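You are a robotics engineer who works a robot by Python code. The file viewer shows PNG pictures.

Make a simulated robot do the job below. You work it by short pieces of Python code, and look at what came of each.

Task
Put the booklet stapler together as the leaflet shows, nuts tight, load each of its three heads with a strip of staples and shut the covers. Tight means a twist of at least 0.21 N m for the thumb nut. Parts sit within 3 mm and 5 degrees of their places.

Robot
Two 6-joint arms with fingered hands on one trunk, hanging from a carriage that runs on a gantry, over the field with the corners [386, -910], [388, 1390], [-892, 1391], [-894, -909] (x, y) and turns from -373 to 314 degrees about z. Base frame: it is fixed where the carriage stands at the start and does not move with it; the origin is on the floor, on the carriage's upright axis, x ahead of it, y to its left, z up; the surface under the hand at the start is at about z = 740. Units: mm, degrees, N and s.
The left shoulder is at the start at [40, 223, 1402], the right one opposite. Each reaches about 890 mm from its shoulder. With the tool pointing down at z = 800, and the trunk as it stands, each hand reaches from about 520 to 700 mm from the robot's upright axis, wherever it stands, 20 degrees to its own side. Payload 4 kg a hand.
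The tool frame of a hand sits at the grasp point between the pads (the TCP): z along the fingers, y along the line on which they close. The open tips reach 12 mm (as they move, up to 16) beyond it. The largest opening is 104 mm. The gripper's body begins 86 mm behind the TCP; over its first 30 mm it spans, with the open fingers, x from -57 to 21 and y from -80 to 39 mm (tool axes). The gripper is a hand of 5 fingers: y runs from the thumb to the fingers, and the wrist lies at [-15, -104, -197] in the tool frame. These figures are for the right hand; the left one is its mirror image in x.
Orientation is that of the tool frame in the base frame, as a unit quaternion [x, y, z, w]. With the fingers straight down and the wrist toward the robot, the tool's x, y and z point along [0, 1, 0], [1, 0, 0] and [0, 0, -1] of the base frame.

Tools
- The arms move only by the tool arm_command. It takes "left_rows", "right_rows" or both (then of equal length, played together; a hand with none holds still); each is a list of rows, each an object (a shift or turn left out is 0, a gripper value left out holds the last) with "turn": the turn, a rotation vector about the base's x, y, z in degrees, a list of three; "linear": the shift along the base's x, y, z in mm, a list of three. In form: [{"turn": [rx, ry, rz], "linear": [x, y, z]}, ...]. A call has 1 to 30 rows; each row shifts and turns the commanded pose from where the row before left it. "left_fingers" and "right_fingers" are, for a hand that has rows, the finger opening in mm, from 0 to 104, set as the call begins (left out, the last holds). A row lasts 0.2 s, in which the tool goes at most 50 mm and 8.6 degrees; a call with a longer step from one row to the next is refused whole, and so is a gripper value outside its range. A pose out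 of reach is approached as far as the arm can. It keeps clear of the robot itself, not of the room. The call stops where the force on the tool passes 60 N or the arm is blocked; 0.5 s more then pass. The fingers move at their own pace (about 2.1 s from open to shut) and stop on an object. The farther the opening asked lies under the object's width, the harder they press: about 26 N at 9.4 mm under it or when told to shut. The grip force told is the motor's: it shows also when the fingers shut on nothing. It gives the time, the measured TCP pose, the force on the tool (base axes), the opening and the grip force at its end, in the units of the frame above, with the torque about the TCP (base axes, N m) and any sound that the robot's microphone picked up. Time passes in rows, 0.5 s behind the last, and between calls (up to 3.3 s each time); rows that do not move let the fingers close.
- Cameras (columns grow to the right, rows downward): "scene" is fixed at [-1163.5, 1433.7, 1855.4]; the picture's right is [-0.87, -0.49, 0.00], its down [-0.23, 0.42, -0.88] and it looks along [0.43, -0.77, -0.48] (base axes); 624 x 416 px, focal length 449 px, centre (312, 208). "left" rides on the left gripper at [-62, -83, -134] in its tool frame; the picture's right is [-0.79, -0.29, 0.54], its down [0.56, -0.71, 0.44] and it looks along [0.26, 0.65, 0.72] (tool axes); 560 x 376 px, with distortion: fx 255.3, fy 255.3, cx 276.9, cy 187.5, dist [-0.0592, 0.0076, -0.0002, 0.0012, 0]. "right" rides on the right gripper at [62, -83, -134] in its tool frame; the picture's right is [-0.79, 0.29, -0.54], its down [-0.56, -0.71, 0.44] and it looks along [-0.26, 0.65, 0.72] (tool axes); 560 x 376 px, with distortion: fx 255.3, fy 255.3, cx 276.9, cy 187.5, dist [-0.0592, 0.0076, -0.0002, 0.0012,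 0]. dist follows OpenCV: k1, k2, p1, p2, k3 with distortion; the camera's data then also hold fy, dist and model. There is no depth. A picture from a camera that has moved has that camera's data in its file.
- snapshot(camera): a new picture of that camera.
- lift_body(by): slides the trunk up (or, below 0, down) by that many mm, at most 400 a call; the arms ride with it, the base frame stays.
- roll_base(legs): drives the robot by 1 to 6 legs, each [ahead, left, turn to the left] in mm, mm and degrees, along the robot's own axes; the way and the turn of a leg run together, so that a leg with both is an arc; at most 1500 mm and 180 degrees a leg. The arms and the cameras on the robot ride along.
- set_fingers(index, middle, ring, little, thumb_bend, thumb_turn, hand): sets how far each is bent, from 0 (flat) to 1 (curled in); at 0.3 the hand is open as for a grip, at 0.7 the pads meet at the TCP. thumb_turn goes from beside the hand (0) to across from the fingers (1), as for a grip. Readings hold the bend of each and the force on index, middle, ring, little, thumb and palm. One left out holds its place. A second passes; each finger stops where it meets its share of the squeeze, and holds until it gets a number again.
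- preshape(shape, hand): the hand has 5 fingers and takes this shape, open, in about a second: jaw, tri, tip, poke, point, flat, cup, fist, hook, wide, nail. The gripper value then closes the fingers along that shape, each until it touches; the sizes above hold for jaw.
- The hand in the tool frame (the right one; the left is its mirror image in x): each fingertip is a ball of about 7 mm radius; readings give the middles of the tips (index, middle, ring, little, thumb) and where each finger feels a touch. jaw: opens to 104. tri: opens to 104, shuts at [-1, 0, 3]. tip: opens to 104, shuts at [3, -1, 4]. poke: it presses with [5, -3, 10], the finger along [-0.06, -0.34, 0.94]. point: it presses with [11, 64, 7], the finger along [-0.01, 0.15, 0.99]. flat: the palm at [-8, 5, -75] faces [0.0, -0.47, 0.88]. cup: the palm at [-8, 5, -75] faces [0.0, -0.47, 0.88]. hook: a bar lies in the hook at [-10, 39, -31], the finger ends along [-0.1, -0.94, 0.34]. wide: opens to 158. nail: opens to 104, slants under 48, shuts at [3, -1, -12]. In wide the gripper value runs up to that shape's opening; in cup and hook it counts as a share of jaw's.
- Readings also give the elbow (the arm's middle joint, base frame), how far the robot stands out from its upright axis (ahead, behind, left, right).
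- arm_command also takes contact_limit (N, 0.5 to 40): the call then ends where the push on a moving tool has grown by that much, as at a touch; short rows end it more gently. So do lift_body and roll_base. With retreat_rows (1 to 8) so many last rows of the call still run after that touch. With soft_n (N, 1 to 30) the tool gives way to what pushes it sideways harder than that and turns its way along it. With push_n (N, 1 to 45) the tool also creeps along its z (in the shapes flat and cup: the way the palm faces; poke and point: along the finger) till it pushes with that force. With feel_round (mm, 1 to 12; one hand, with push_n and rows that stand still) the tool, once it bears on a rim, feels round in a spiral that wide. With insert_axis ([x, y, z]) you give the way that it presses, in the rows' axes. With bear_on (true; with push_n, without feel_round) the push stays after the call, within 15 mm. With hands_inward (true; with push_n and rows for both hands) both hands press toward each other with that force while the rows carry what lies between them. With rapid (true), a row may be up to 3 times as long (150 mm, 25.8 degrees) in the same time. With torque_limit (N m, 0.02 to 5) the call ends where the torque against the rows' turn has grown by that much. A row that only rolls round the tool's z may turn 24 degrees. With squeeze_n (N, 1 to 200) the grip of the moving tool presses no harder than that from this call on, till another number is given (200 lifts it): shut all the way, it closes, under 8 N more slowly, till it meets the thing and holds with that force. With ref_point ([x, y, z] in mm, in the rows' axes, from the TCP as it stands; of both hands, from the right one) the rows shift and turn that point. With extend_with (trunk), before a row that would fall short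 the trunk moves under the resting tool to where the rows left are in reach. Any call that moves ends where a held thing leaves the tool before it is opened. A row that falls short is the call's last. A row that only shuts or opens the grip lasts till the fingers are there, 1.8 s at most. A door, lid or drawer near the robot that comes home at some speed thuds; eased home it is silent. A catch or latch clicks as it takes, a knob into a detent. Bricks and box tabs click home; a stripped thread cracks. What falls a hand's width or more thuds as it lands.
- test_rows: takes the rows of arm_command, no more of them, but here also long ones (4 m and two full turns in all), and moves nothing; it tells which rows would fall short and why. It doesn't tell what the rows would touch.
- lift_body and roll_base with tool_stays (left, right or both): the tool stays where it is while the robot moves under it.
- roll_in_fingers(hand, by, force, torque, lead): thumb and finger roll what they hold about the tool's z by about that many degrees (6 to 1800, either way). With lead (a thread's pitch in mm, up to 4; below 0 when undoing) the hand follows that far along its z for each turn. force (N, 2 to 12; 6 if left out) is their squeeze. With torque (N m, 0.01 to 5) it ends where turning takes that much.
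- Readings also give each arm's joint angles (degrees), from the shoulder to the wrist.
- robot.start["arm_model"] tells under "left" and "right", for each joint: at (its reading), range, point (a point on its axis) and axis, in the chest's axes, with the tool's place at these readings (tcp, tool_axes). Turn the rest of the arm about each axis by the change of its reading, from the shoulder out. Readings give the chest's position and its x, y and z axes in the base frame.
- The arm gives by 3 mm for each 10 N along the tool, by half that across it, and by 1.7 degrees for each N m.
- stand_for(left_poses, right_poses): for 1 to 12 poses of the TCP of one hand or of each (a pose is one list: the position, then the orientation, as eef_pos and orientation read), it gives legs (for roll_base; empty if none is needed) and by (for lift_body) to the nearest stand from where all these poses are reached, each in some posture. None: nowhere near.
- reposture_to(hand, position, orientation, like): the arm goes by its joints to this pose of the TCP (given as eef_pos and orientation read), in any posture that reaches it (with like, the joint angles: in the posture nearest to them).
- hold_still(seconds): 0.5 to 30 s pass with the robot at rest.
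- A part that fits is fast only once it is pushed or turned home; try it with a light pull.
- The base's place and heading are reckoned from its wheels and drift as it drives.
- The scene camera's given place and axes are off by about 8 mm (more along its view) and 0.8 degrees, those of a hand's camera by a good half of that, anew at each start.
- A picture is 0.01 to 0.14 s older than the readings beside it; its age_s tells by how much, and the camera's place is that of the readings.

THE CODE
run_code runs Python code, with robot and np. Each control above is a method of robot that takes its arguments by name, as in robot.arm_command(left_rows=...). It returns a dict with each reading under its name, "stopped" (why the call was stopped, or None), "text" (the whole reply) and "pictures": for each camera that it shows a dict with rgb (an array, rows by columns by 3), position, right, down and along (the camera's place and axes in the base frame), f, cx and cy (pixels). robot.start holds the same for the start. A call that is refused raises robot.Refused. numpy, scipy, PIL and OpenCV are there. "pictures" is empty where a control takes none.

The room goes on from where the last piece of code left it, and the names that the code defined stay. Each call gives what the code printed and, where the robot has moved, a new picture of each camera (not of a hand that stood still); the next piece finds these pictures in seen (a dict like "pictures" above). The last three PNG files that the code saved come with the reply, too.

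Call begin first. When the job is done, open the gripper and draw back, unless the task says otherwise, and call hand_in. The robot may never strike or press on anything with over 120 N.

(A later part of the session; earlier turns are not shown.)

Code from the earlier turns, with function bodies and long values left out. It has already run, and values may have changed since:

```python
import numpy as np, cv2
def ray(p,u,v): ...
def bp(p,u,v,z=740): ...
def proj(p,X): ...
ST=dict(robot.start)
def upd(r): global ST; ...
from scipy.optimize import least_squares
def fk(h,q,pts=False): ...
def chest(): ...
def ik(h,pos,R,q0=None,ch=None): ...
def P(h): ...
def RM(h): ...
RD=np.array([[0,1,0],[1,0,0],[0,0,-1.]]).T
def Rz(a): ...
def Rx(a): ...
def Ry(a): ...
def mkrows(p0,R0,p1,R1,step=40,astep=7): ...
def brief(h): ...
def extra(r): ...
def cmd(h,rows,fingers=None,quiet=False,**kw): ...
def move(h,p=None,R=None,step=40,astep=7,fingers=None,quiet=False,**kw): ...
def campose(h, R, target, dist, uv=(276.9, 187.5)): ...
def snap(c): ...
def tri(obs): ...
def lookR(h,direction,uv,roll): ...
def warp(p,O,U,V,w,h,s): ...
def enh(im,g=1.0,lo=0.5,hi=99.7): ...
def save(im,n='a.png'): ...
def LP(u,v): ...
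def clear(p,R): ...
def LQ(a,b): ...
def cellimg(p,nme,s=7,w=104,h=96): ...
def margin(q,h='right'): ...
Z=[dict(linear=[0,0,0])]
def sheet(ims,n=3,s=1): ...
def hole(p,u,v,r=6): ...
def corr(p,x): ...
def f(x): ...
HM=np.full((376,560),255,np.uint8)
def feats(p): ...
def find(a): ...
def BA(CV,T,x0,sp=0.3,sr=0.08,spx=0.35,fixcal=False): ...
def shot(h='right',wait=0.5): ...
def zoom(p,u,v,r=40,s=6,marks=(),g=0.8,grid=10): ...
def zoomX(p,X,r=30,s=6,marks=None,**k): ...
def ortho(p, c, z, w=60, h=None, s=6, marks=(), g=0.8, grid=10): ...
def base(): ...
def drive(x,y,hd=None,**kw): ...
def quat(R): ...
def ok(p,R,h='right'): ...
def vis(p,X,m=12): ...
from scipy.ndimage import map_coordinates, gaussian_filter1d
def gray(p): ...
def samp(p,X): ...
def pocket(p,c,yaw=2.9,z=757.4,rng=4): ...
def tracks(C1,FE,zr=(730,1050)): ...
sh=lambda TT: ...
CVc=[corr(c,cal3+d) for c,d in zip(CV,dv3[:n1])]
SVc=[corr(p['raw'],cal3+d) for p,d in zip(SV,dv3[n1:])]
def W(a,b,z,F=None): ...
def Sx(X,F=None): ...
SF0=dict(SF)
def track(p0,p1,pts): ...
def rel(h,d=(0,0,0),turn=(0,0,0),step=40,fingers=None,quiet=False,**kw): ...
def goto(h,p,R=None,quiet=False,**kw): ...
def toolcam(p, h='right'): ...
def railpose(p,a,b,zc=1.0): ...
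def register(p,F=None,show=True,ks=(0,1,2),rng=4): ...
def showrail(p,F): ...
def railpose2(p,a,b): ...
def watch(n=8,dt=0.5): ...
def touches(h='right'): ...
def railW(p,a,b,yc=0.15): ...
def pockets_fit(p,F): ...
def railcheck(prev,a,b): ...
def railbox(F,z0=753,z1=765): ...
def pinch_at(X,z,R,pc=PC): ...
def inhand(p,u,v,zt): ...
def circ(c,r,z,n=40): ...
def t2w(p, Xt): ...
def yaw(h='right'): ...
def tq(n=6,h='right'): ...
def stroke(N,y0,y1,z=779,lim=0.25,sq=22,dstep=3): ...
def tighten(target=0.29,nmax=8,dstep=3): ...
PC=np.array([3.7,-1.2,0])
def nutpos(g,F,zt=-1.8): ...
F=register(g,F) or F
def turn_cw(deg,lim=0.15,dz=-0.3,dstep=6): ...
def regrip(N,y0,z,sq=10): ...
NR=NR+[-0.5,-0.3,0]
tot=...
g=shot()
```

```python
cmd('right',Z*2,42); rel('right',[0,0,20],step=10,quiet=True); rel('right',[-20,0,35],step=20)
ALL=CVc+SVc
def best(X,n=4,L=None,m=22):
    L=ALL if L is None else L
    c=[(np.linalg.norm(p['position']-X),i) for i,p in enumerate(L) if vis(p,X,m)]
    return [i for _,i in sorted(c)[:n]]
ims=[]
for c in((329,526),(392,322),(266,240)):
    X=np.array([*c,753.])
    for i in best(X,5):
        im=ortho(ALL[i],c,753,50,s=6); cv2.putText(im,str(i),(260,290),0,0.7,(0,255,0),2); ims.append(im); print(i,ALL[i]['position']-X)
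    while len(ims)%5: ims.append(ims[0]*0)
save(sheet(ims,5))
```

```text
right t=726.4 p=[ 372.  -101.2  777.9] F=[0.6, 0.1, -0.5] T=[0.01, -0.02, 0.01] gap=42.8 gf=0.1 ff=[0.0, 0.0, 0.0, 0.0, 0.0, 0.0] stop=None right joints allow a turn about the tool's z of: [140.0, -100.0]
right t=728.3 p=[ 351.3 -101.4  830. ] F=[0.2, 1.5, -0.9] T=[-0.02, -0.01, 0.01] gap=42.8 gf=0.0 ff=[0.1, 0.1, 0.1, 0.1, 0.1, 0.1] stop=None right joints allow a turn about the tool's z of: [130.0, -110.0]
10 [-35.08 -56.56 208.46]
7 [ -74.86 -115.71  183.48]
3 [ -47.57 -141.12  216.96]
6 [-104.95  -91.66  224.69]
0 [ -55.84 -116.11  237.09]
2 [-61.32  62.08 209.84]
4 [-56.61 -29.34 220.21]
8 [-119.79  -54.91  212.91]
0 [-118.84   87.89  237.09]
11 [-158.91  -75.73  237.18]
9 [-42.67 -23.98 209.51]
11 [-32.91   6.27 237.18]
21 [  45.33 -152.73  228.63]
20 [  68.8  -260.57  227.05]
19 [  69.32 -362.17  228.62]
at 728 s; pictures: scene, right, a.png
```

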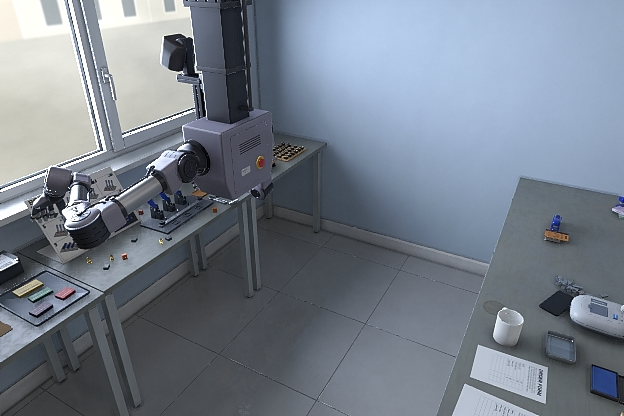

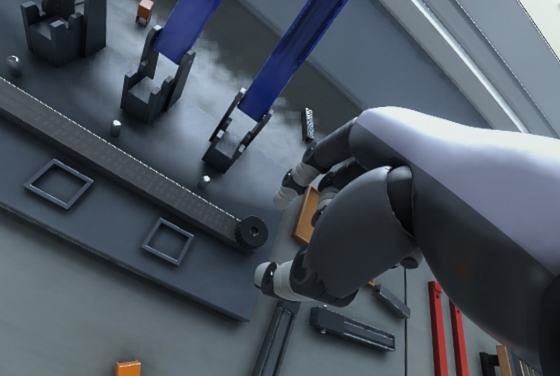

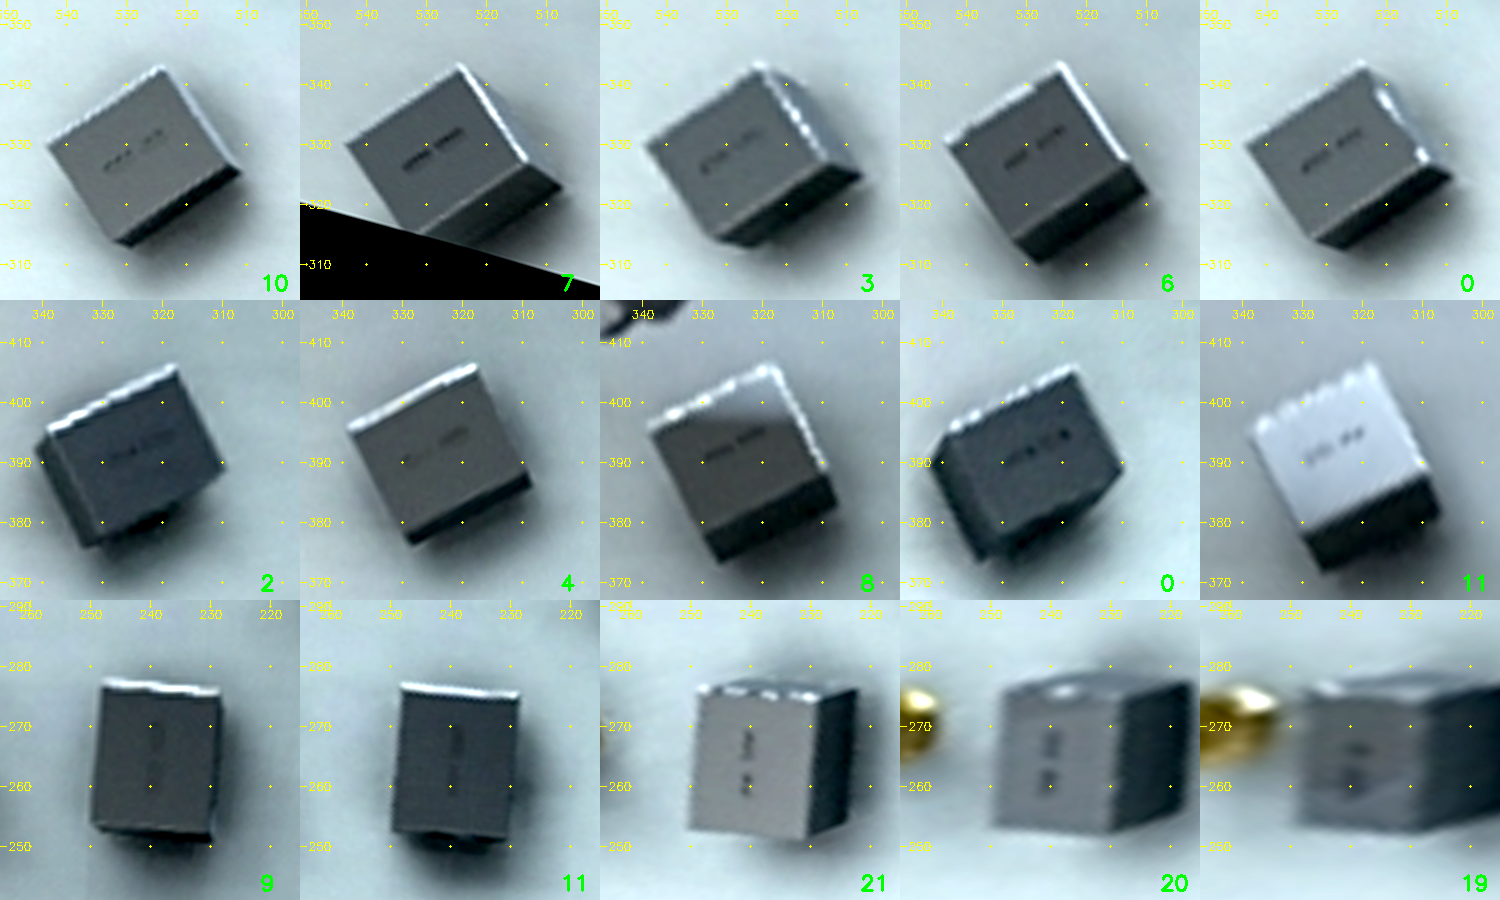

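```python
def edgefit(views,model,x0,rng=(4,2.5,1.5),step=1.5,prior=None,usemask=True,sig=0.7):
    # model(x) -> list of (A,B[,polarity]) world segments ; views: list of pictures
    x=np.array(x0,float)
    for R_ in rng:
        data=[]
        for vi,p in enumerate(views):
            G=gray(p)
            for si,sg in enumerate(model(x)):
                A,B=np.array(sg[0]),np.array(sg[1]); n=max(2,int(np.linalg.norm(B-A)/step))
                ts=(np.arange(n)+.5)/n
                X=A+ts[:,None]*(B-A)
                if ((X-p['position'])@p['along']).min()<40: continue
                q=proj(p,X); d=proj(p,X+(B-A)*0.01)-q; d/=np.linalg.norm(d,axis=1)[:,None]; nn=np.stack([-d[:,1],d[:,0]],1)
                o=np.arange(-R_-2,R_+2.01,0.25)
                for k in range(n):
                    u,v=q[k]
                    if not(6<u<554 and 6<v<370) or (usemask and HM[int(v),int(u)]==0): continue
                    pts=q[k]+o[:,None,None]*nn[k]+np.array([-1,0,1.])[None,:,None]*d[k]
                    pr=np.log(map_coordinates(G,[pts[...,1],pts[...,0]],order=1,mode='nearest').mean(1)+15)
                    g=gaussian_filter1d(pr,sig*4,order=1)*4
                    g=np.abs(g) if len(sg)<3 or sg[2]==0 else g*sg[2]
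                    g2=g*(np.abs(o)<=R_)*(1-0.25*(o/R_)**2); j=g2.argmax()
                    if g2[j]>0.015 and g[j]>=g[j-1] and g[j]>=g[j+1]: data.append((vi,si,ts[k],*(q[k]+o[j]*nn[k]),*nn[k],min(1,g[j]/0.06)))
        D=np.array(data)
        def f(x):
            M=model(x); A=np.array([m[0] for m in M])[D[:,1].astype(int)]; B=np.array([m[1] for m in M])[D[:,1].astype(int)]; X=A+D[:,2:3]*(B-A); out=np.zeros(len(D))
            for vi,p in enumerate(views):
                m=D[:,0]==vi
                if m.any(): out[m]=((proj(p,X[m])-D[m,3:5])*D[m,5:7]).sum(1)*D[m,7]
            return out if prior is None else np.r_[out,(x-np.array(x0))/np.array(prior)]
        s_=least_squares(f,x,loss='soft_l1',f_scale=0.4); x=s_.x
    return x,round(float(np.median(np.abs(s_.fun))),2),len(D)
def rect(c,yw,la,lb,z,sh=0.12):
    C=[np.array([c[0],c[1],0])+Rz(yw)@np.array([a*la/2,b*lb/2,z]) for a,b in((1,1),(1,-1),(-1,-1),(-1,1))]
    return [(C[i]+(C[(i+1)%4]-C[i])*sh,C[i]+(C[(i+1)%4]-C[i])*(1-sh)) for i in range(4)]
def boxm(c,yw,la,lb,z0,z1):
    t=rect(c,yw,la,lb,z1,0); b=rect(c,yw,la,lb,z0,0)
    return [np.array(s) for s in t+b]+[np.array([t[i][0],b[i][0]]) for i in range(4)]
ANV={}
for k,(c,yw) in dict(a1=((329,528.5),33.5),a2=((392.5,324.5),26),a3=((264.3,239.3),85.5)).items():
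    vs=[ALL[i] for i in best(np.array([*c,753.]),5)]
    o=edgefit(vs,lambda x:rect(x[:2],x[2],x[4],x[5],x[3]),[*c,yw,753,20,24],rng=(2,1.5,1.2)); print(k,o); ANV[k]=o[0]
goto('right',[340,-60,850],RD,quiet=True)
drive(-240,530,0)
cmd('right',Z,38,quiet=True)
R=Rz(-15.5)@RD
goto('right',pinch_at((275,205),810,R,PC),R); g1=shot()
goto('right',pinch_at((264.3,239.3),790,R,PC),R); g2=shot()
save(np.hstack([ortho(g,(264.3,239.3),753,50,s=10) for g in(g1,g2)]))
```

```text
a1 (array([327.81, 528.24,  33.7 , 753.49,  19.39,  22.77]), 0.06, 155)
a2 (array([391.63, 323.97,  26.67, 752.68,  19.02,  23.73]), 0.12, 148)
a3 (array([263.75, 239.23,  85.26, 753.07,  19.82,  23.02]), 0.21, 125)
base [-238.8  530.6    0.1] R [271.6 213.8 851. ] L [ 225.   954.3 1052.6] None 
right t=735.5 p=[276.3 201.7 809.1] F=[0.7, 0.5, -0.4] T=[-0.03, -0.02, 0.01] gap=36.5 gf=0.2 ff=[0.1, 0.0, 0.0, 0.0, 0.0, 0.0] stop=None err [ 1.13  0.59 -0.9 ] [-0.09 -0.07 -0.19] []
right t=737.7 p=[263.4 234.2 790.1] F=[1.0, -0.4, -0.4] T=[0.0, 0.04, -0.01] gap=36.5 gf=0.0 ff=[0.1, 0.0, 0.0, 0.0, 0.0, 0.1] stop=None err [-1.07 -1.21  0.1 ] [-0.23  0.11 -0.19] []
at 738 s; pictures: scene, right, left, a.png
```

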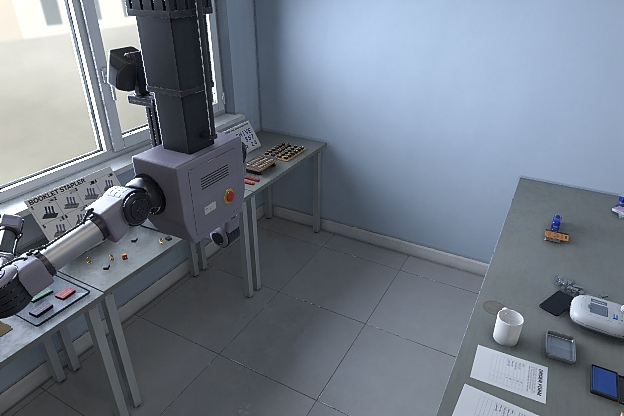

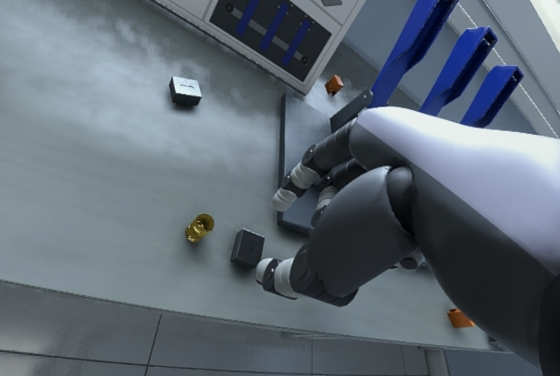

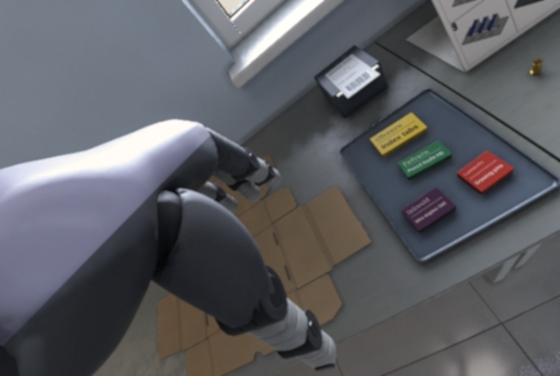

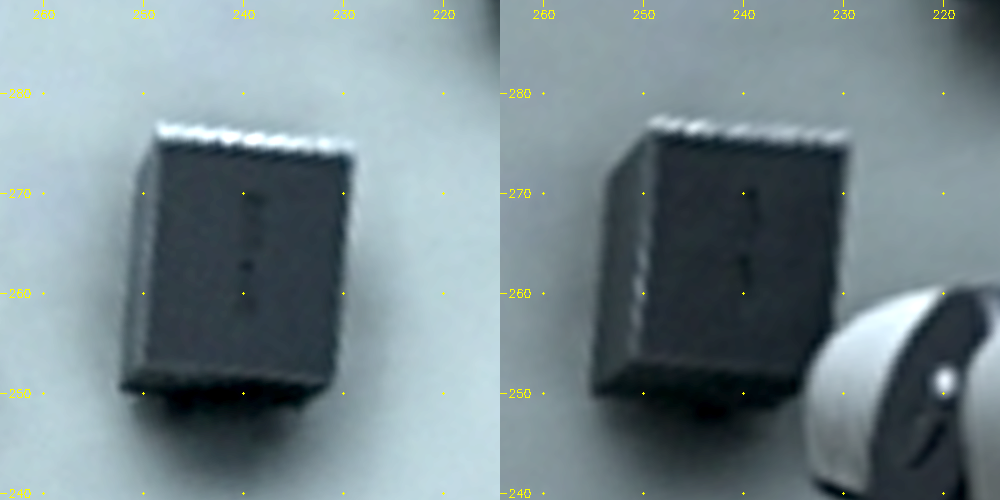

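```python
def pick(X,R,zc,z0=772,sq=10,pc=None,lift=35):
    pc=PC if pc is None else pc
    goto('right',pinch_at(X,z0,R,pc),R)
    r=rel('right',[0,0,zc-P('right')[2]],step=3,contact_limit=3)
    if r['stopped']: print('TOUCH on the way down')
    if r['stopped'] and P('right')[2]>zc+1.5: return None,None
    cmd('right',Z*4,0,squeeze_n=sq); print(touches())
    H0=shot()
    rel('right',[0,0,lift],step=6); H1=shot(); print(touches())
    return H0,H1
H0,H1=pick((264.3,240),R,753.3)
def fit_anvil(g,c,yw,z):
    o=edgefit([g],lambda x:rect(x[:2],x[2],19.6,23.5,z),[*c[:2],yw],rng=(3,2,1.2),step=1,usemask=False); return o
ims=[]
for g in(H0,H1):
    z=753.2+g['tp'][2]-H0['tp'][2]; o=fit_anvil(g,t2w(g,PC),85.3,z); print(o); x=o[0]
    ims.append(zoom(g,278,230,35,9,marks=boxm(x[:2],x[2],20,24,z-12,z)))
save(np.hstack(ims))
```

```text
right t=739.9 p=[264.8 236.4 771.7] F=[-0.1, 0.1, 0.3] T=[0.0, 0.04, 0.03] gap=36.5 gf=0.0 ff=[0.1, 0.0, 0.1, 0.1, 0.1, 0.0] stop=None err [ 0.33  0.29 -0.3 ] [ 0.07 -0.09 -0.03] []
right t=741.6 p=[266.7 236.8 753. ] F=[-0.7, -0.3, 0.1] T=[-0.05, -0.01, 0.01] gap=36.5 gf=0.0 ff=[0.0, 0.1, 0.1, 0.1, 0.0, 0.1] stop=None right joints allow a turn about the tool's z of: [150.0, -160.0]
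right t=743.7 p=[267.1 236.9 752.8] F=[-0.2, 0.8, 1.1] T=[0.0, 0.0, 0.01] gap=16.2 gf=10.5 ff=[11.8, 0.0, 0.1, 0.1, 10.8, 0.0] stop=None right joints allow a turn about the tool's z of: [150.0, -160.0]
[array([ 6. , 10. ,  5.2]), array([  0.4, -12.4,   2.8])]
right t=745.6 p=[266.7 236.7 788.7] F=[0.6, 0.0, -0.6] T=[0.02, 0.01, -0.01] gap=15.7 gf=10.2 ff=[10.5, 0.0, 0.1, 0.0, 10.4, 0.0] stop=None right joints allow a turn about the tool's z of: [120.0, -140.0]
[array([ 6.3, 10.1,  4.2]), array([  1.1, -12.9,   3.4])]
(array([265.52, 239.75,  88.26]), 0.08, 27)
(array([265.11, 239.15,  85.78]), 0.12, 34)
at 746 s; pictures: scene, right, a.png
```

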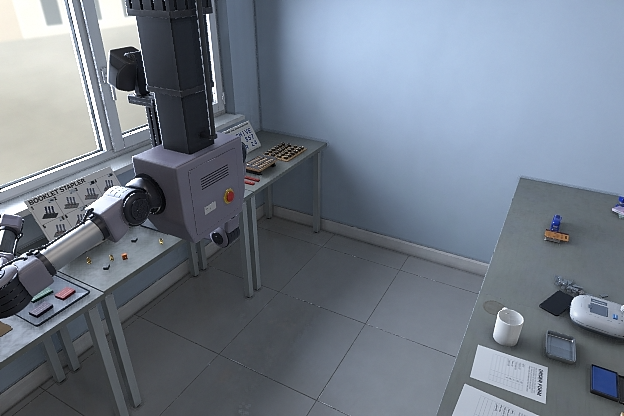

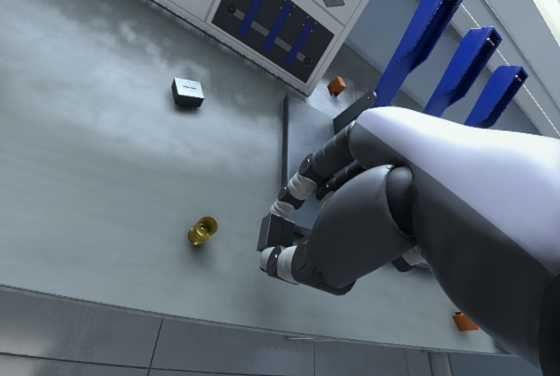

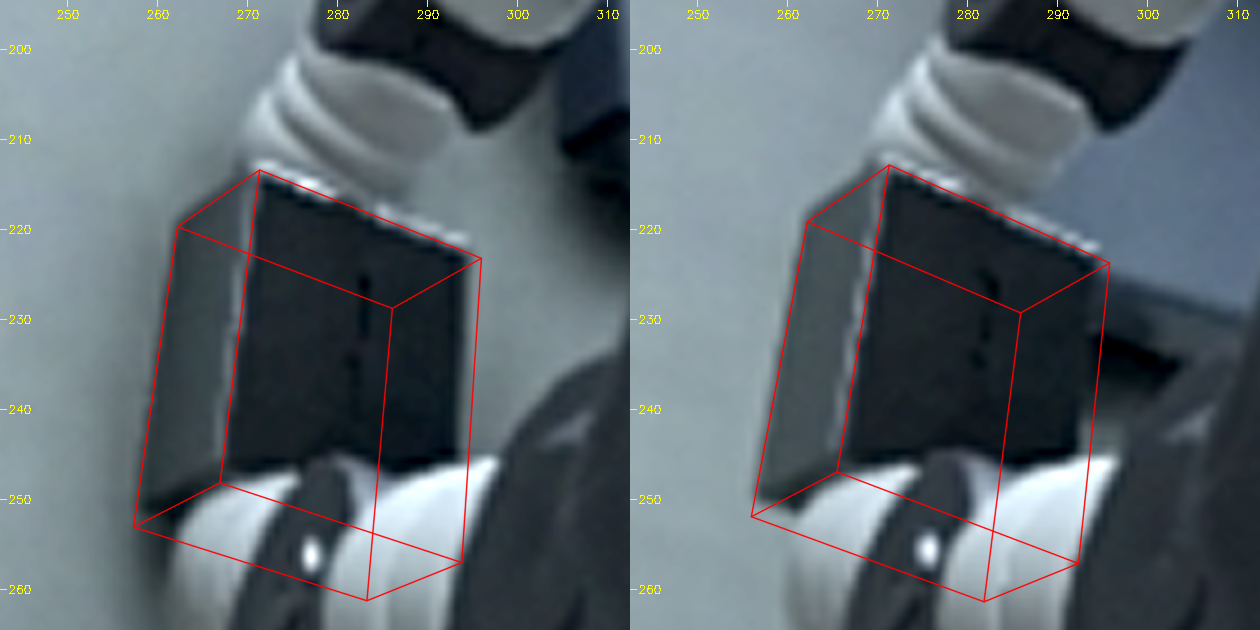

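```python
ZT=H0['tp'][2]-753.2
def w2t(p,Xw):
    c=toolcam(p); Mc=np.stack([c['right'],c['down'],c['along']],1); Mw=np.stack([p['right'],p['down'],p['along']],1)
    return c['position']+(np.asarray(Xw,float)-p['position'])@Mw@Mc.T
def camyaw(p):
    d=t2w(p,[0,1,0])-t2w(p,[0,0,0]); return np.degrees(np.arctan2(d[1],d[0]))
AT=w2t(H1,[x[0],x[1],z]); AY=x[2]-camyaw(H1); print(AT,AY,ZT)
rel('right',[20,-20,45],step=15,quiet=True)
drive(-150,290,0)
SF=F
R=Rz(81.5)@RD
print(ok(pinch_at(W(0,-85,0),770,R,AT),R))
goto('right',pinch_at(W(0,-85,0),830,R,AT),R,step=20)
goto('right',pinch_at(W(0,-110,0),795,R,AT),R,step=15)
g=shot(); F=register(g,SF); print(F)
```

```text
[ 2.14 -2.43 -1.13] 101.23050486972193 -0.40000000000009095
base [-149.8   287.4     0.32] R [376.4 -24.9 832.5] L [ 311.8  712.9 1052.9] None 
(True, [20.0, 22.0, 0.0, 77.0, 58.0, -94.0, -82.0], np.float64(0.0))
right t=753.6 p=[338.7 -43.4 830.2] F=[-0.6, -0.6, -0.2] T=[-0.02, 0.02, -0.04] gap=16.9 gf=9.9 ff=[10.9, 0.0, 0.0, 0.0, 10.8, 0.0] stop=None err [ 0.13 -0.27  0.2 ] [0.12 0.11 0.24] []
right t=755.5 p=[340.3 -67.6 796.3] F=[1.1, -0.1, -0.4] T=[-0.01, -0.01, 0.0] gap=16.9 gf=10.2 ff=[10.9, 0.1, 0.0, 0.1, 10.9, 0.1] stop=None err [0.51 0.5  1.3 ] [-0.36 -0.2   0.12] []
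  pocket 0 [ -1.8  -1.  758. ] 0.4
{'o': array([330.19,  38.59,   0.  ]), 'yaw': np.float64(2.8002427290391627)}
at 756 s; pictures: scene, right, left
```

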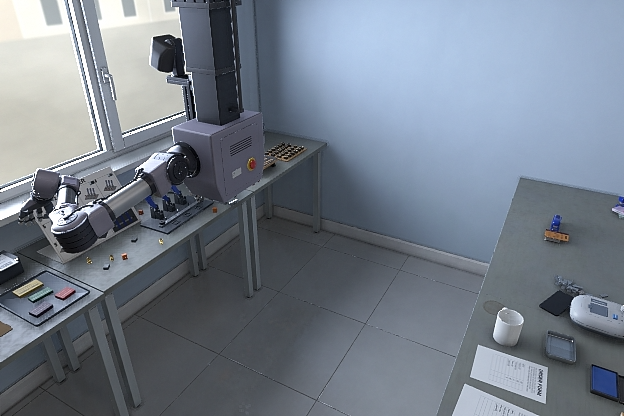

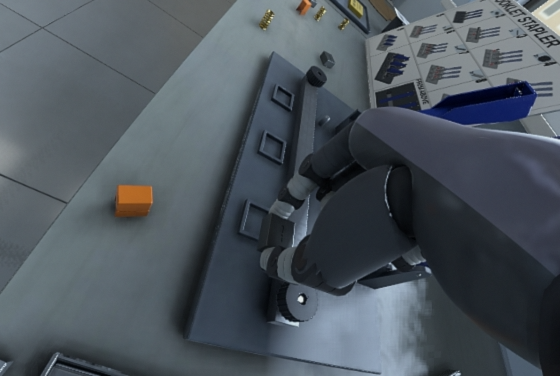

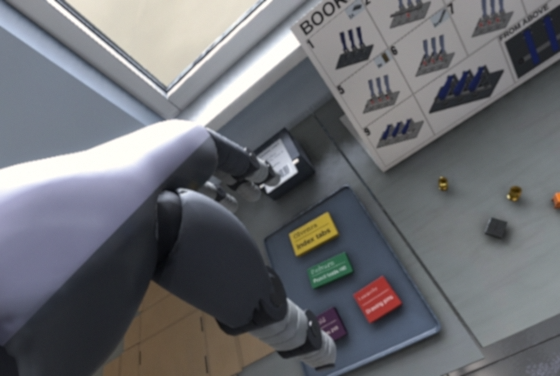

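```python
def seg(F,A,B,pol=0): return (W(*A,F),W(*B,F),pol)
def plate_m(x,F=None):
    a0,a1,b,z=x; F=F or SF0
    return [seg(F,(a0,b-3,z),(a0,-b+3,z)),seg(F,(a0+3,b,z),(a1-3,b,z)),seg(F,(a0+3,-b,z),(a1-3,-b,z))]
o=edgefit(SVc[:10],plate_m,[-27,147,174,753],rng=(3,2,1.5),step=4,prior=[9,.01,9,9]); print(o)
def pock_m(x,F=None):
    la,lb,la2,lb2,z=x; F=F or SF0; M=[]
    for b in(85,0,-85):
        c=W(0,b,0,F); M+=[s+(-1,) for s in rect(c,F['yaw'],la,lb,z)]+[s+(1,) for s in rect(c,F['yaw'],la2,lb2,z)]
    return M
o=edgefit(SVc,pock_m,[21,25,27,31,758],rng=(1.5,1.2),step=3); print(o)
ims=[]
for i in(1,6,10,11):
    ims.append(zoomX(SVc[i],W(-20,0,750,SF0),35,5,marks=[np.array(s[:2]) for s in pock_m(o[0])]+[[W(-27,60,z,SF0),W(-27,-60,z,SF0)] for z in(753,741)]))
save(sheet(ims,4))
```

```text
(array([-27.  , 147.  , 174.78, 752.12]), 0.2, 654)
(array([ 20.58,  24.87,  27.38,  30.79, 758.02]), 0.1, 1060)
at 756 s; pictures: a.png
```

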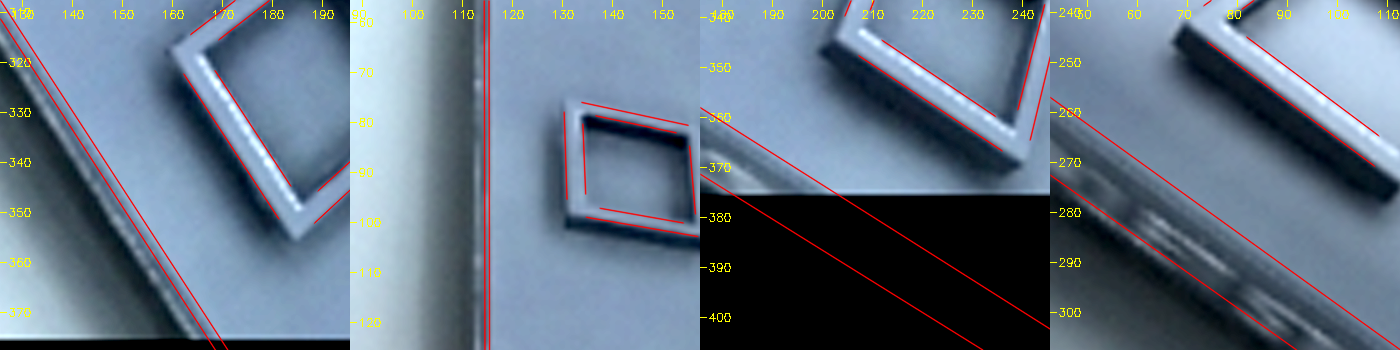

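```python
HM0=HM.copy()
HMT=np.full((376,560),255,np.uint8)
cv2.fillPoly(HMT,[np.array([(255,252),(253,215),(267,205),(275,190),(298,150),(345,120),(360,103),(420,103),(560,128),(560,376),(490,376),(415,275),(360,300),(330,300),(275,290),(257,275)])],0)
HM=HMT
filled=set()
def stap_m(x):
    F=dict(o=np.array([x[0],x[1],x[3]]),yaw=x[2]); M=[]
    for b in(85,0,-85):
        c=W(0,b,0,F)
        if b not in filled: M+=[s+(-1,) for s in rect(c,F['yaw'],20.6,24.9,758+x[3])]
        M+=[s+(1,) for s in rect(c,F['yaw'],27.4,30.8,758+x[3])]
    return M
def reg(g,F,rng=(3.5,2,1.3),model=None,pr=True):
    o=edgefit([g],model or stap_m,[F['o'][0],F['o'][1],F['yaw'],0],rng=rng,step=1.5,prior=[10,10,0.5,1.5])
    x=o[0]; F2=dict(o=np.array([x[0],x[1],x[3]]),yaw=x[2])
    if pr: print('reg',x,o[1:])
    return F2
def marks_of(M): return [np.array(s[:2]) for s in M]
def FX(F): return [F['o'][0],F['o'][1],F['yaw'],F['o'][2]]
F=reg(g,SF)
def anvil_state(g,F,b):
    c=t2w(g,AT); o=fit_anvil(g,c,AY+camyaw(g),c[2]); x=o[0]; S_=Sx([x[0],x[1],c[2]],F)
    dy=(x[2]-F['yaw']+90)%180-90
    print('anvil',S_-[0,b,0],'dyaw',round(dy,2),o[1:],'shift in hand',np.round(x[:2]-c[:2],2))
    return S_-[0,b,0],dy,boxm(x[:2],x[2],19.6,23.5,c[2]-11.7,c[2])
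e,dy,mk=anvil_state(g,F,-85)
save(np.hstack([zoom(g,265,225,40,9,marks=mk+marks_of(stap_m(FX(F)))),zoom(g,275,125,40,9,marks=marks_of(stap_m(FX(F))))]))
```

```text
reg [330.78  39.08   2.94  -0.83] (0.17, 194)
anvil [  1.17 -23.97 796.41] dyaw 0.87 (0.09, 29) shift in hand [0.16 0.51]
at 756 s; pictures: a.png
```

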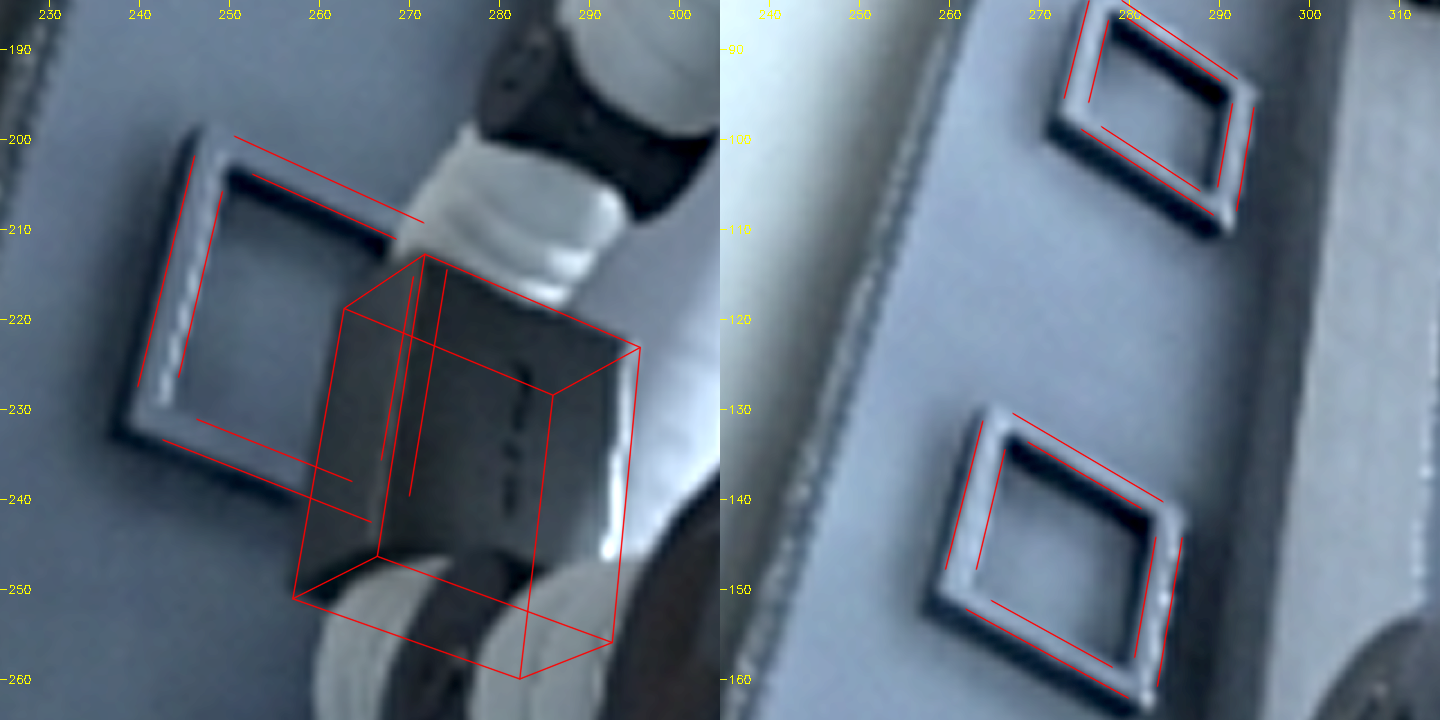

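```python
def corr_move(e,dy,F,dz,gain=1.0,**kw):
    d=-gain*(Rz(F['yaw'])@np.array([e[0],e[1],0])); d[2]=dz
    return rel('right',d,[0,0,-gain*dy],step=10,quiet=True,**kw)
corr_move(e,dy,F,773.5-e[2])
g=shot(); F=reg(g,F); e,dy,mk=anvil_state(g,F,-85)
save(zoom(g,270,228,36,12,marks=mk+marks_of(stap_m(FX(F)))))
```

```text
reg [331.08  39.22   2.91  -0.89] (0.16, 149)
anvil [ -0.48  -0.   774.63] dyaw 1.19 (0.19, 29) shift in hand [-0.38  0.25]
at 758 s; pictures: scene, right, a.png
```

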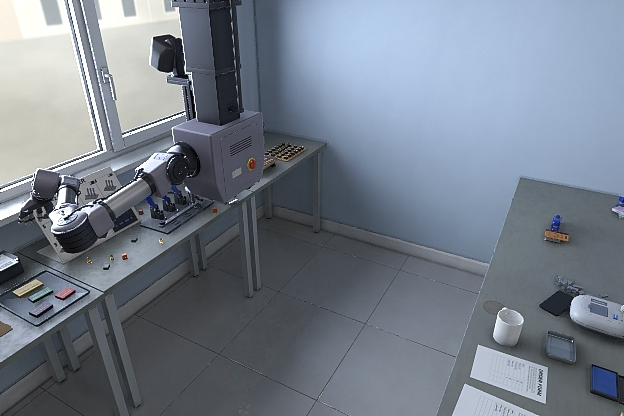

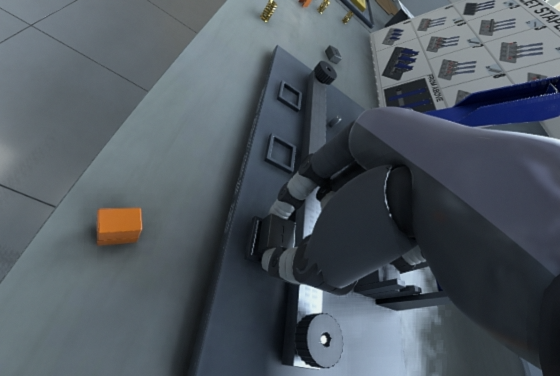

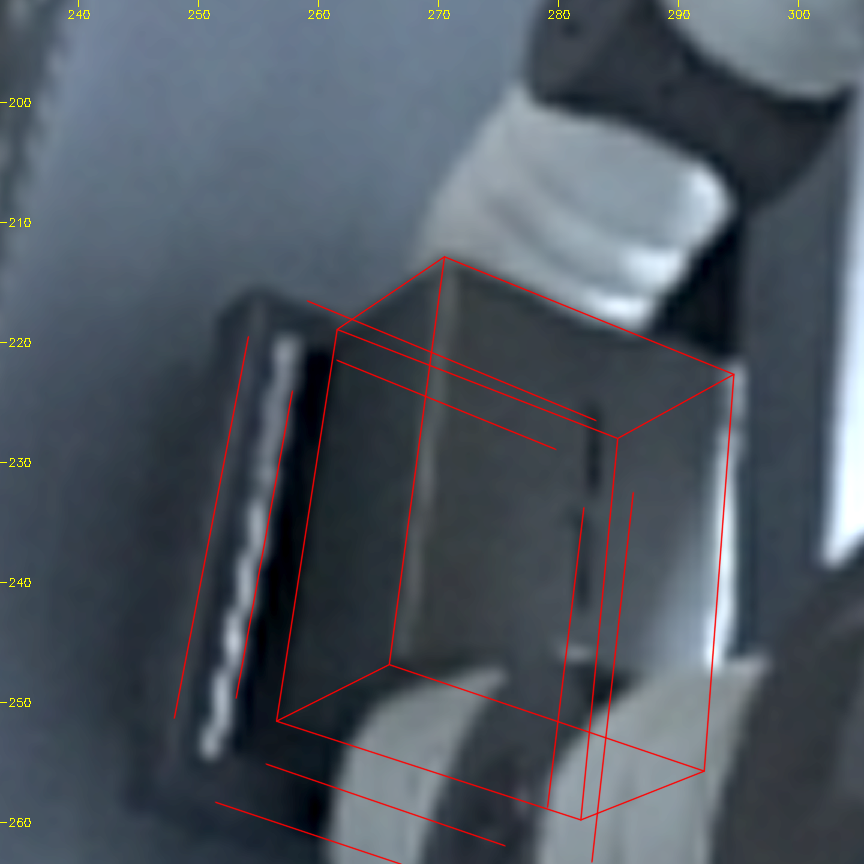

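```python
rel('right',[0,0,0],[0,0,-2.0],ref_point=(RM('right')@AT).tolist(),quiet=True)
r=rel('right',[0,0,-12],step=0.8,contact_limit=2.5)
g=shot(); F2=reg(g,F); e,dy,mk=anvil_state(g,F2,-85); print(ST['right_mean force'],touches())
save(zoom(g,270,228,36,12,marks=mk+marks_of(stap_m(FX(F2)))))
```

```text
right t=760.0 p=[336.3 -43.4 769.2] F=[-0.6, -0.1, 1.4] T=[0.01, -0.02, 0.01] gap=14.7 gf=9.6 ff=[11.3, 0.1, 0.1, 0.0, 11.2, 0.0] stop=stopped in row 6 (right hand): the force on the tool changed by as much as was asked; the commanded pose now lies on the row's line, as far along as the tool got right joints allow a turn about the tool's z of: [230.0, -50.0] | stopped in row 6 (right hand): the force on the tool changed by as much as was asked; the commanded pose now lies on the row's line, as far along as the tool got
reg [331.85  39.33   2.7    0.47] (0.16, 163)
anvil [ -0.68  -0.89 771.71] dyaw 0.38 (0.13, 27) shift in hand [-0.76  0.09]
[-0.84, -0.16, 0.77] [array([5.7, 9.7, 4.8]), array([ -0.6, -14.2,   3. ])]
at 761 s; pictures: scene, right, a.png
```

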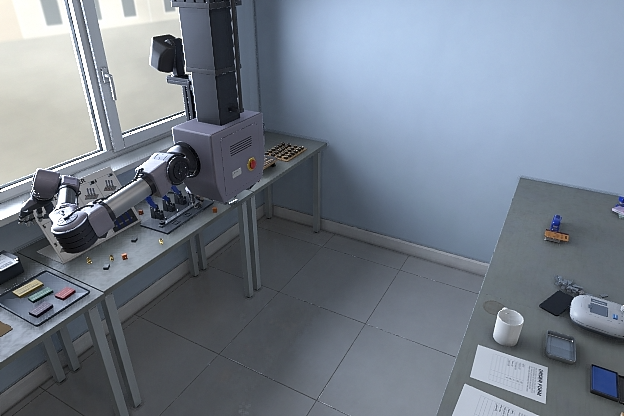

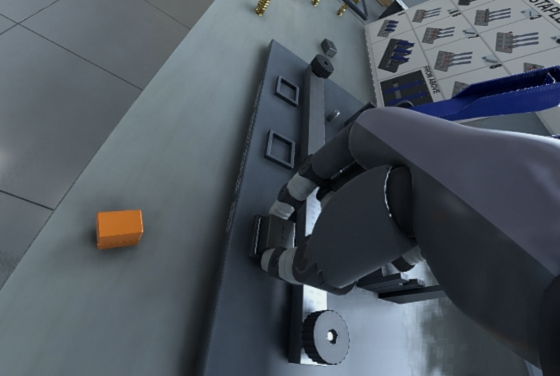

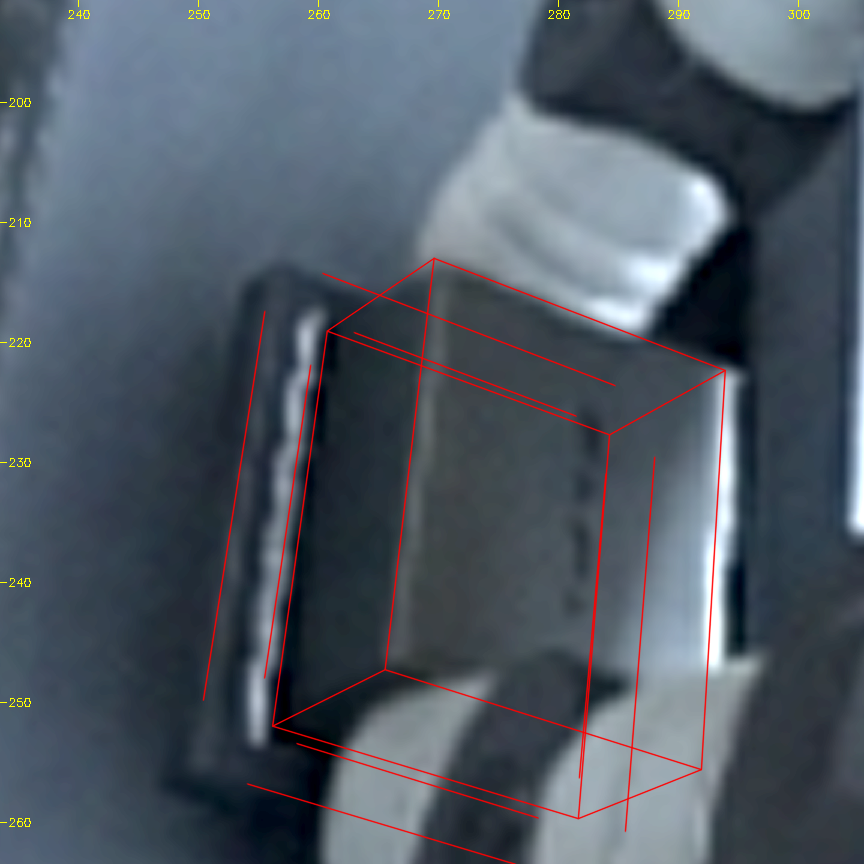

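```python
rel('right',[-0.3,0,0.3],quiet=True)
cmd('right',Z*3,32)
rel('right',[0,0,20],step=5,quiet=True)
rel('right',Rz(F['yaw'])@[12,-25,0],step=15,quiet=True)
g=shot(); filled.add(-85); F=reg(g,F)
def anv_marks(F,b): return boxm(W(0,b,0,F),F['yaw'],19.6,23.5,753+F['o'][2],764.7+F['o'][2])
save(np.hstack([zoomX(g,W(0,-85,760,F),30,10,marks=m) for m in(anv_marks(F,-85),[])]))
```

```text
right t=762.6 p=[338.7 -44.  772. ] F=[-0.5, 0.1, 0.2] T=[0.0, 0.0, 0.01] gap=29.5 gf=0.0 ff=[0.1, 0.1, 0.1, 0.0, 0.0, 0.0] stop=None right joints allow a turn about the tool's z of: [230.0, -50.0]
reg [331.51  39.77   3.03  -0.61] (0.15, 174)
at 765 s; pictures: scene, right, a.png
```

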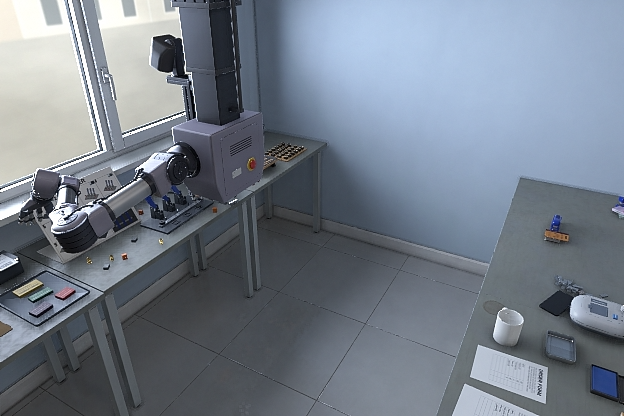

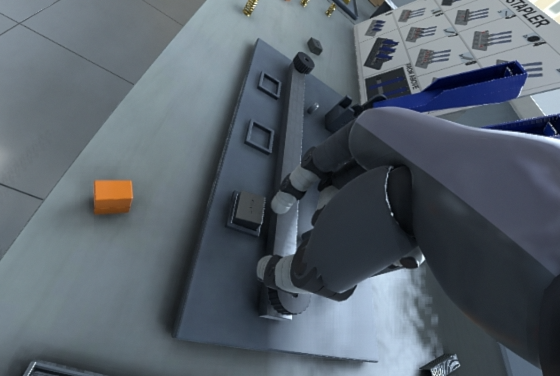

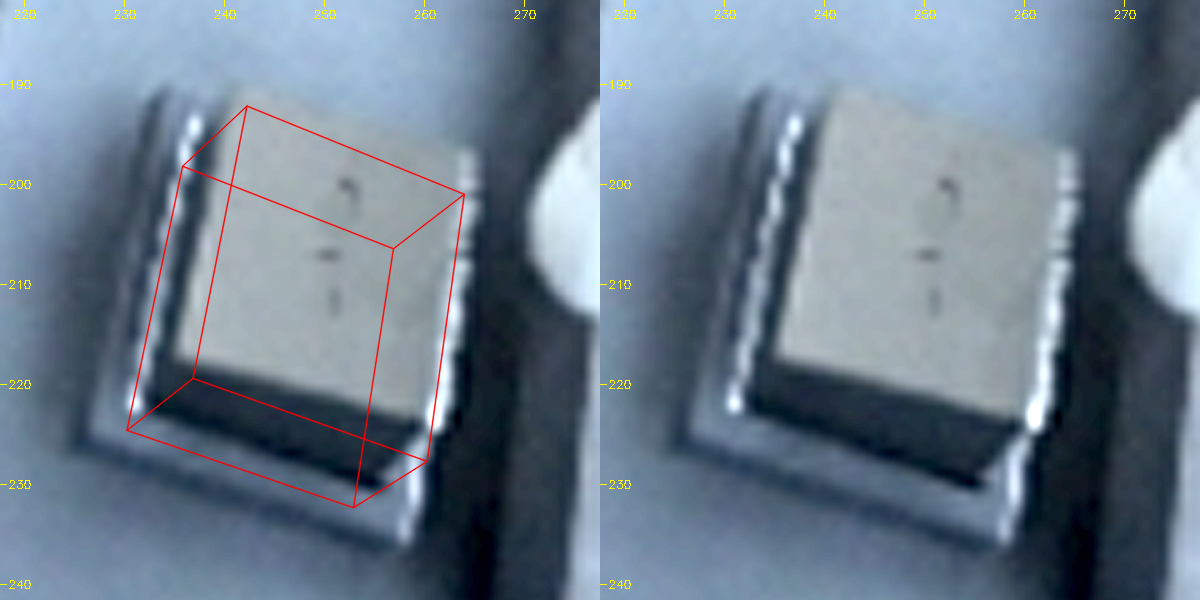

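```python
gA=g; FA=F
goto('right',W(25,-120,800,F),Rz(10)@RD,step=20)
gB=shot(); FB=reg(gB,F)
save(np.hstack([zoomX(gB,W(0,-85,760,FB),30,10,marks=m,grid=5) for m in(anv_marks(FB,-85),[])]))
```

```text
right t=768.5 p=[362.8 -79.1 798.5] F=[0.6, -0.1, 0.6] T=[0.0, 0.01, -0.03] gap=29.5 gf=0.1 ff=[0.0, 0.0, 0.1, 0.1, 0.0, 0.0] stop=None err [-0.02 -0.36 -0.89] [-0.25  0.06  0.14] []
reg [331.16  40.02   3.25   0.67] (0.07, 111)
at 769 s; pictures: scene, right, a.png
```

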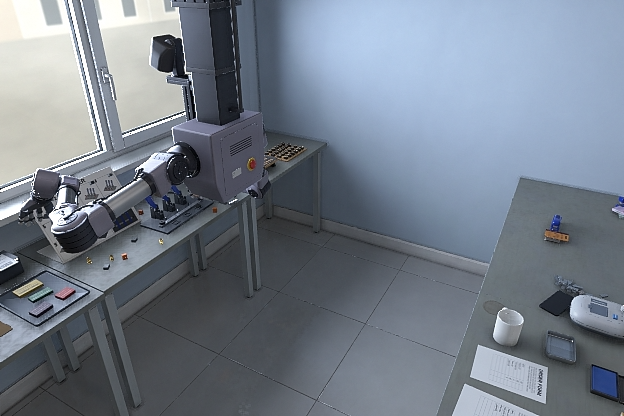

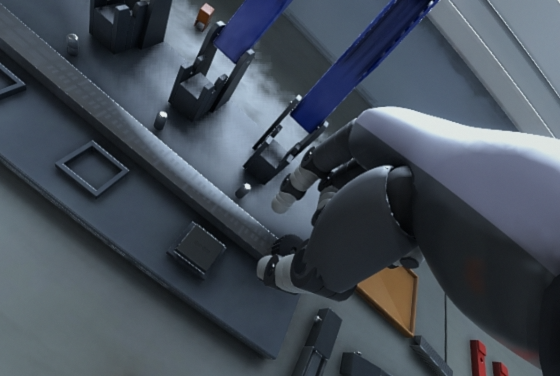

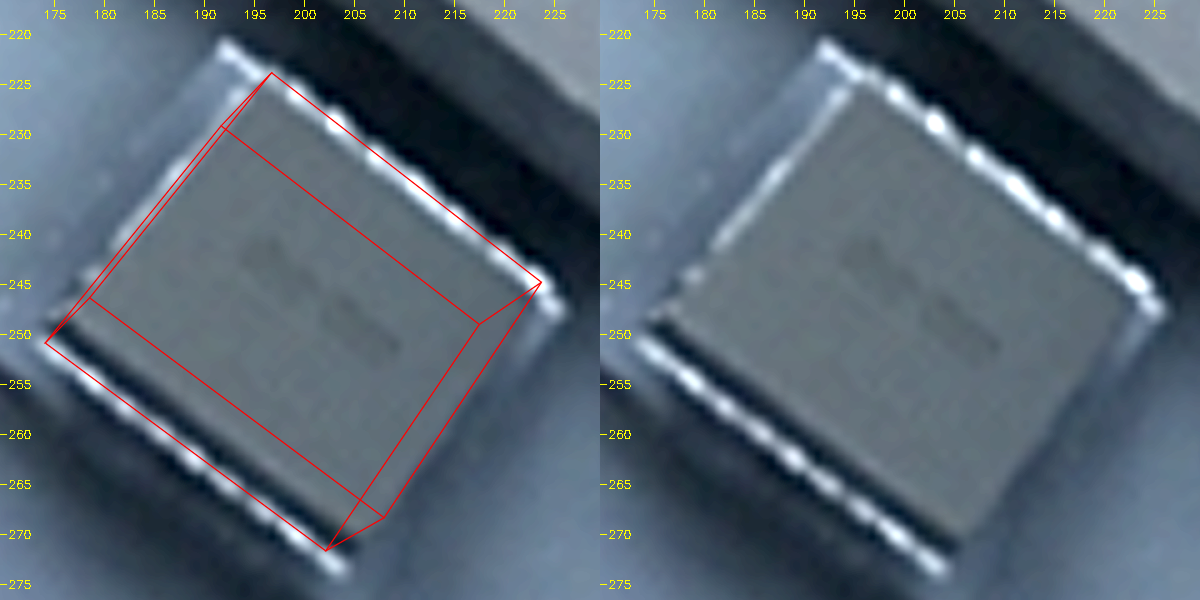

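```python
def toS(p,F):
    q=dict(p); Rr=Rz(-F['yaw']); q['position']=Rr@(p['position']-F['o'])
    for k in('right','down','along'): q[k]=Rr@p[k]
    return q
a_,b_=toS(gA,FA),toS(gB,FB)
for n_,ua,ub in(('-a+b',(240.3,189.5),(176,247.8)),('+a+b',(265,196.5),(195.7,223.8)),('+a-b',(261.3,224),(223.6,245)),('-a-b',(235,217),(206.5,270))):
    print(n_,tri([(a_,*ua),(b_,*ub)]))
```

```text
-a+b (array([-12.11, -72.6 , 766.11]), [[0.2, 0.0], [-0.1, 0.2]])
+a+b (array([  7.19, -72.6 , 770.02]), [[-0.4, -0.1], [0.3, -0.4]])
+a-b (array([  7.7 , -96.04, 769.3 ]), [[-0.3, -0.1], [0.2, -0.3]])
-a-b (array([-11.96, -96.3 , 766.36]), [[0.2, 0.0], [-0.1, 0.2]])
at 769 s; pictures: none, as the robot has not moved
```

```python
F=SF=dict(o=np.r_[FB['o'][:2],0],yaw=2.95)
rel('right',[0,0,15],quiet=True)
r=upd(robot.preshape(shape='poke',hand='right')); print(ST['right_fingertips'])
def tipw(i=0): return P('right')+RM('right')@np.array(ST['right_fingertips'][i])
R=Rz(10)@RD; ft=np.array(ST['right_fingertips'][0])
goto('right',W(3,-84.5,784,F)-R@ft,R,step=10)
print(Sx(tipw(),F))
r=rel('right',Rz(F['yaw'])@[-1.5,0,-14],step=0.8,contact_limit=3); print(Sx(tipw(),F),touches())
```

```text
[[6.5, 6.0, 4.8], [-10.7, -3.4, -41.2], [-25.8, -7.1, -49.4], [-42.2, -8.7, -55.3], [10.2, 0.8, -38.0]]
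right t=773.5 p=[334.6 -51.4 788.8] F=[0.6, -0.4, 0.0] T=[0.03, 0.04, 0.03] gap=0.0 gf=0.1 ff=[0.0, 0.1, 0.0, 0.0, 0.0, 0.1] stop=None err [0.88 0.26 0.  ] [ 0.42 -0.21  0.23] []
[ -2.72 -87.1  785.83]
right t=777.1 p=[333.4 -50.5 779.7] F=[-0.6, 0.5, 0.9] T=[0.0, -0.01, 0.03] gap=0.0 gf=0.0 ff=[0.8, 0.0, 0.1, 0.0, 0.1, 0.1] stop=stopped in row 15 (right hand): the force on the tool changed by as much as was asked; the commanded pose now lies on the row's line, as far along as the tool got right joints allow a turn about the tool's z of: [150.0, -110.0] | stopped in row 15 (right hand): the force on the tool changed by as much as was asked; the commanded pose now lies on the row's line, as far along as the tool got
[ -3.41 -85.68 776.33] [array([1.7, 3. , 9.5])]
at 777 s; pictures: scene, right
```

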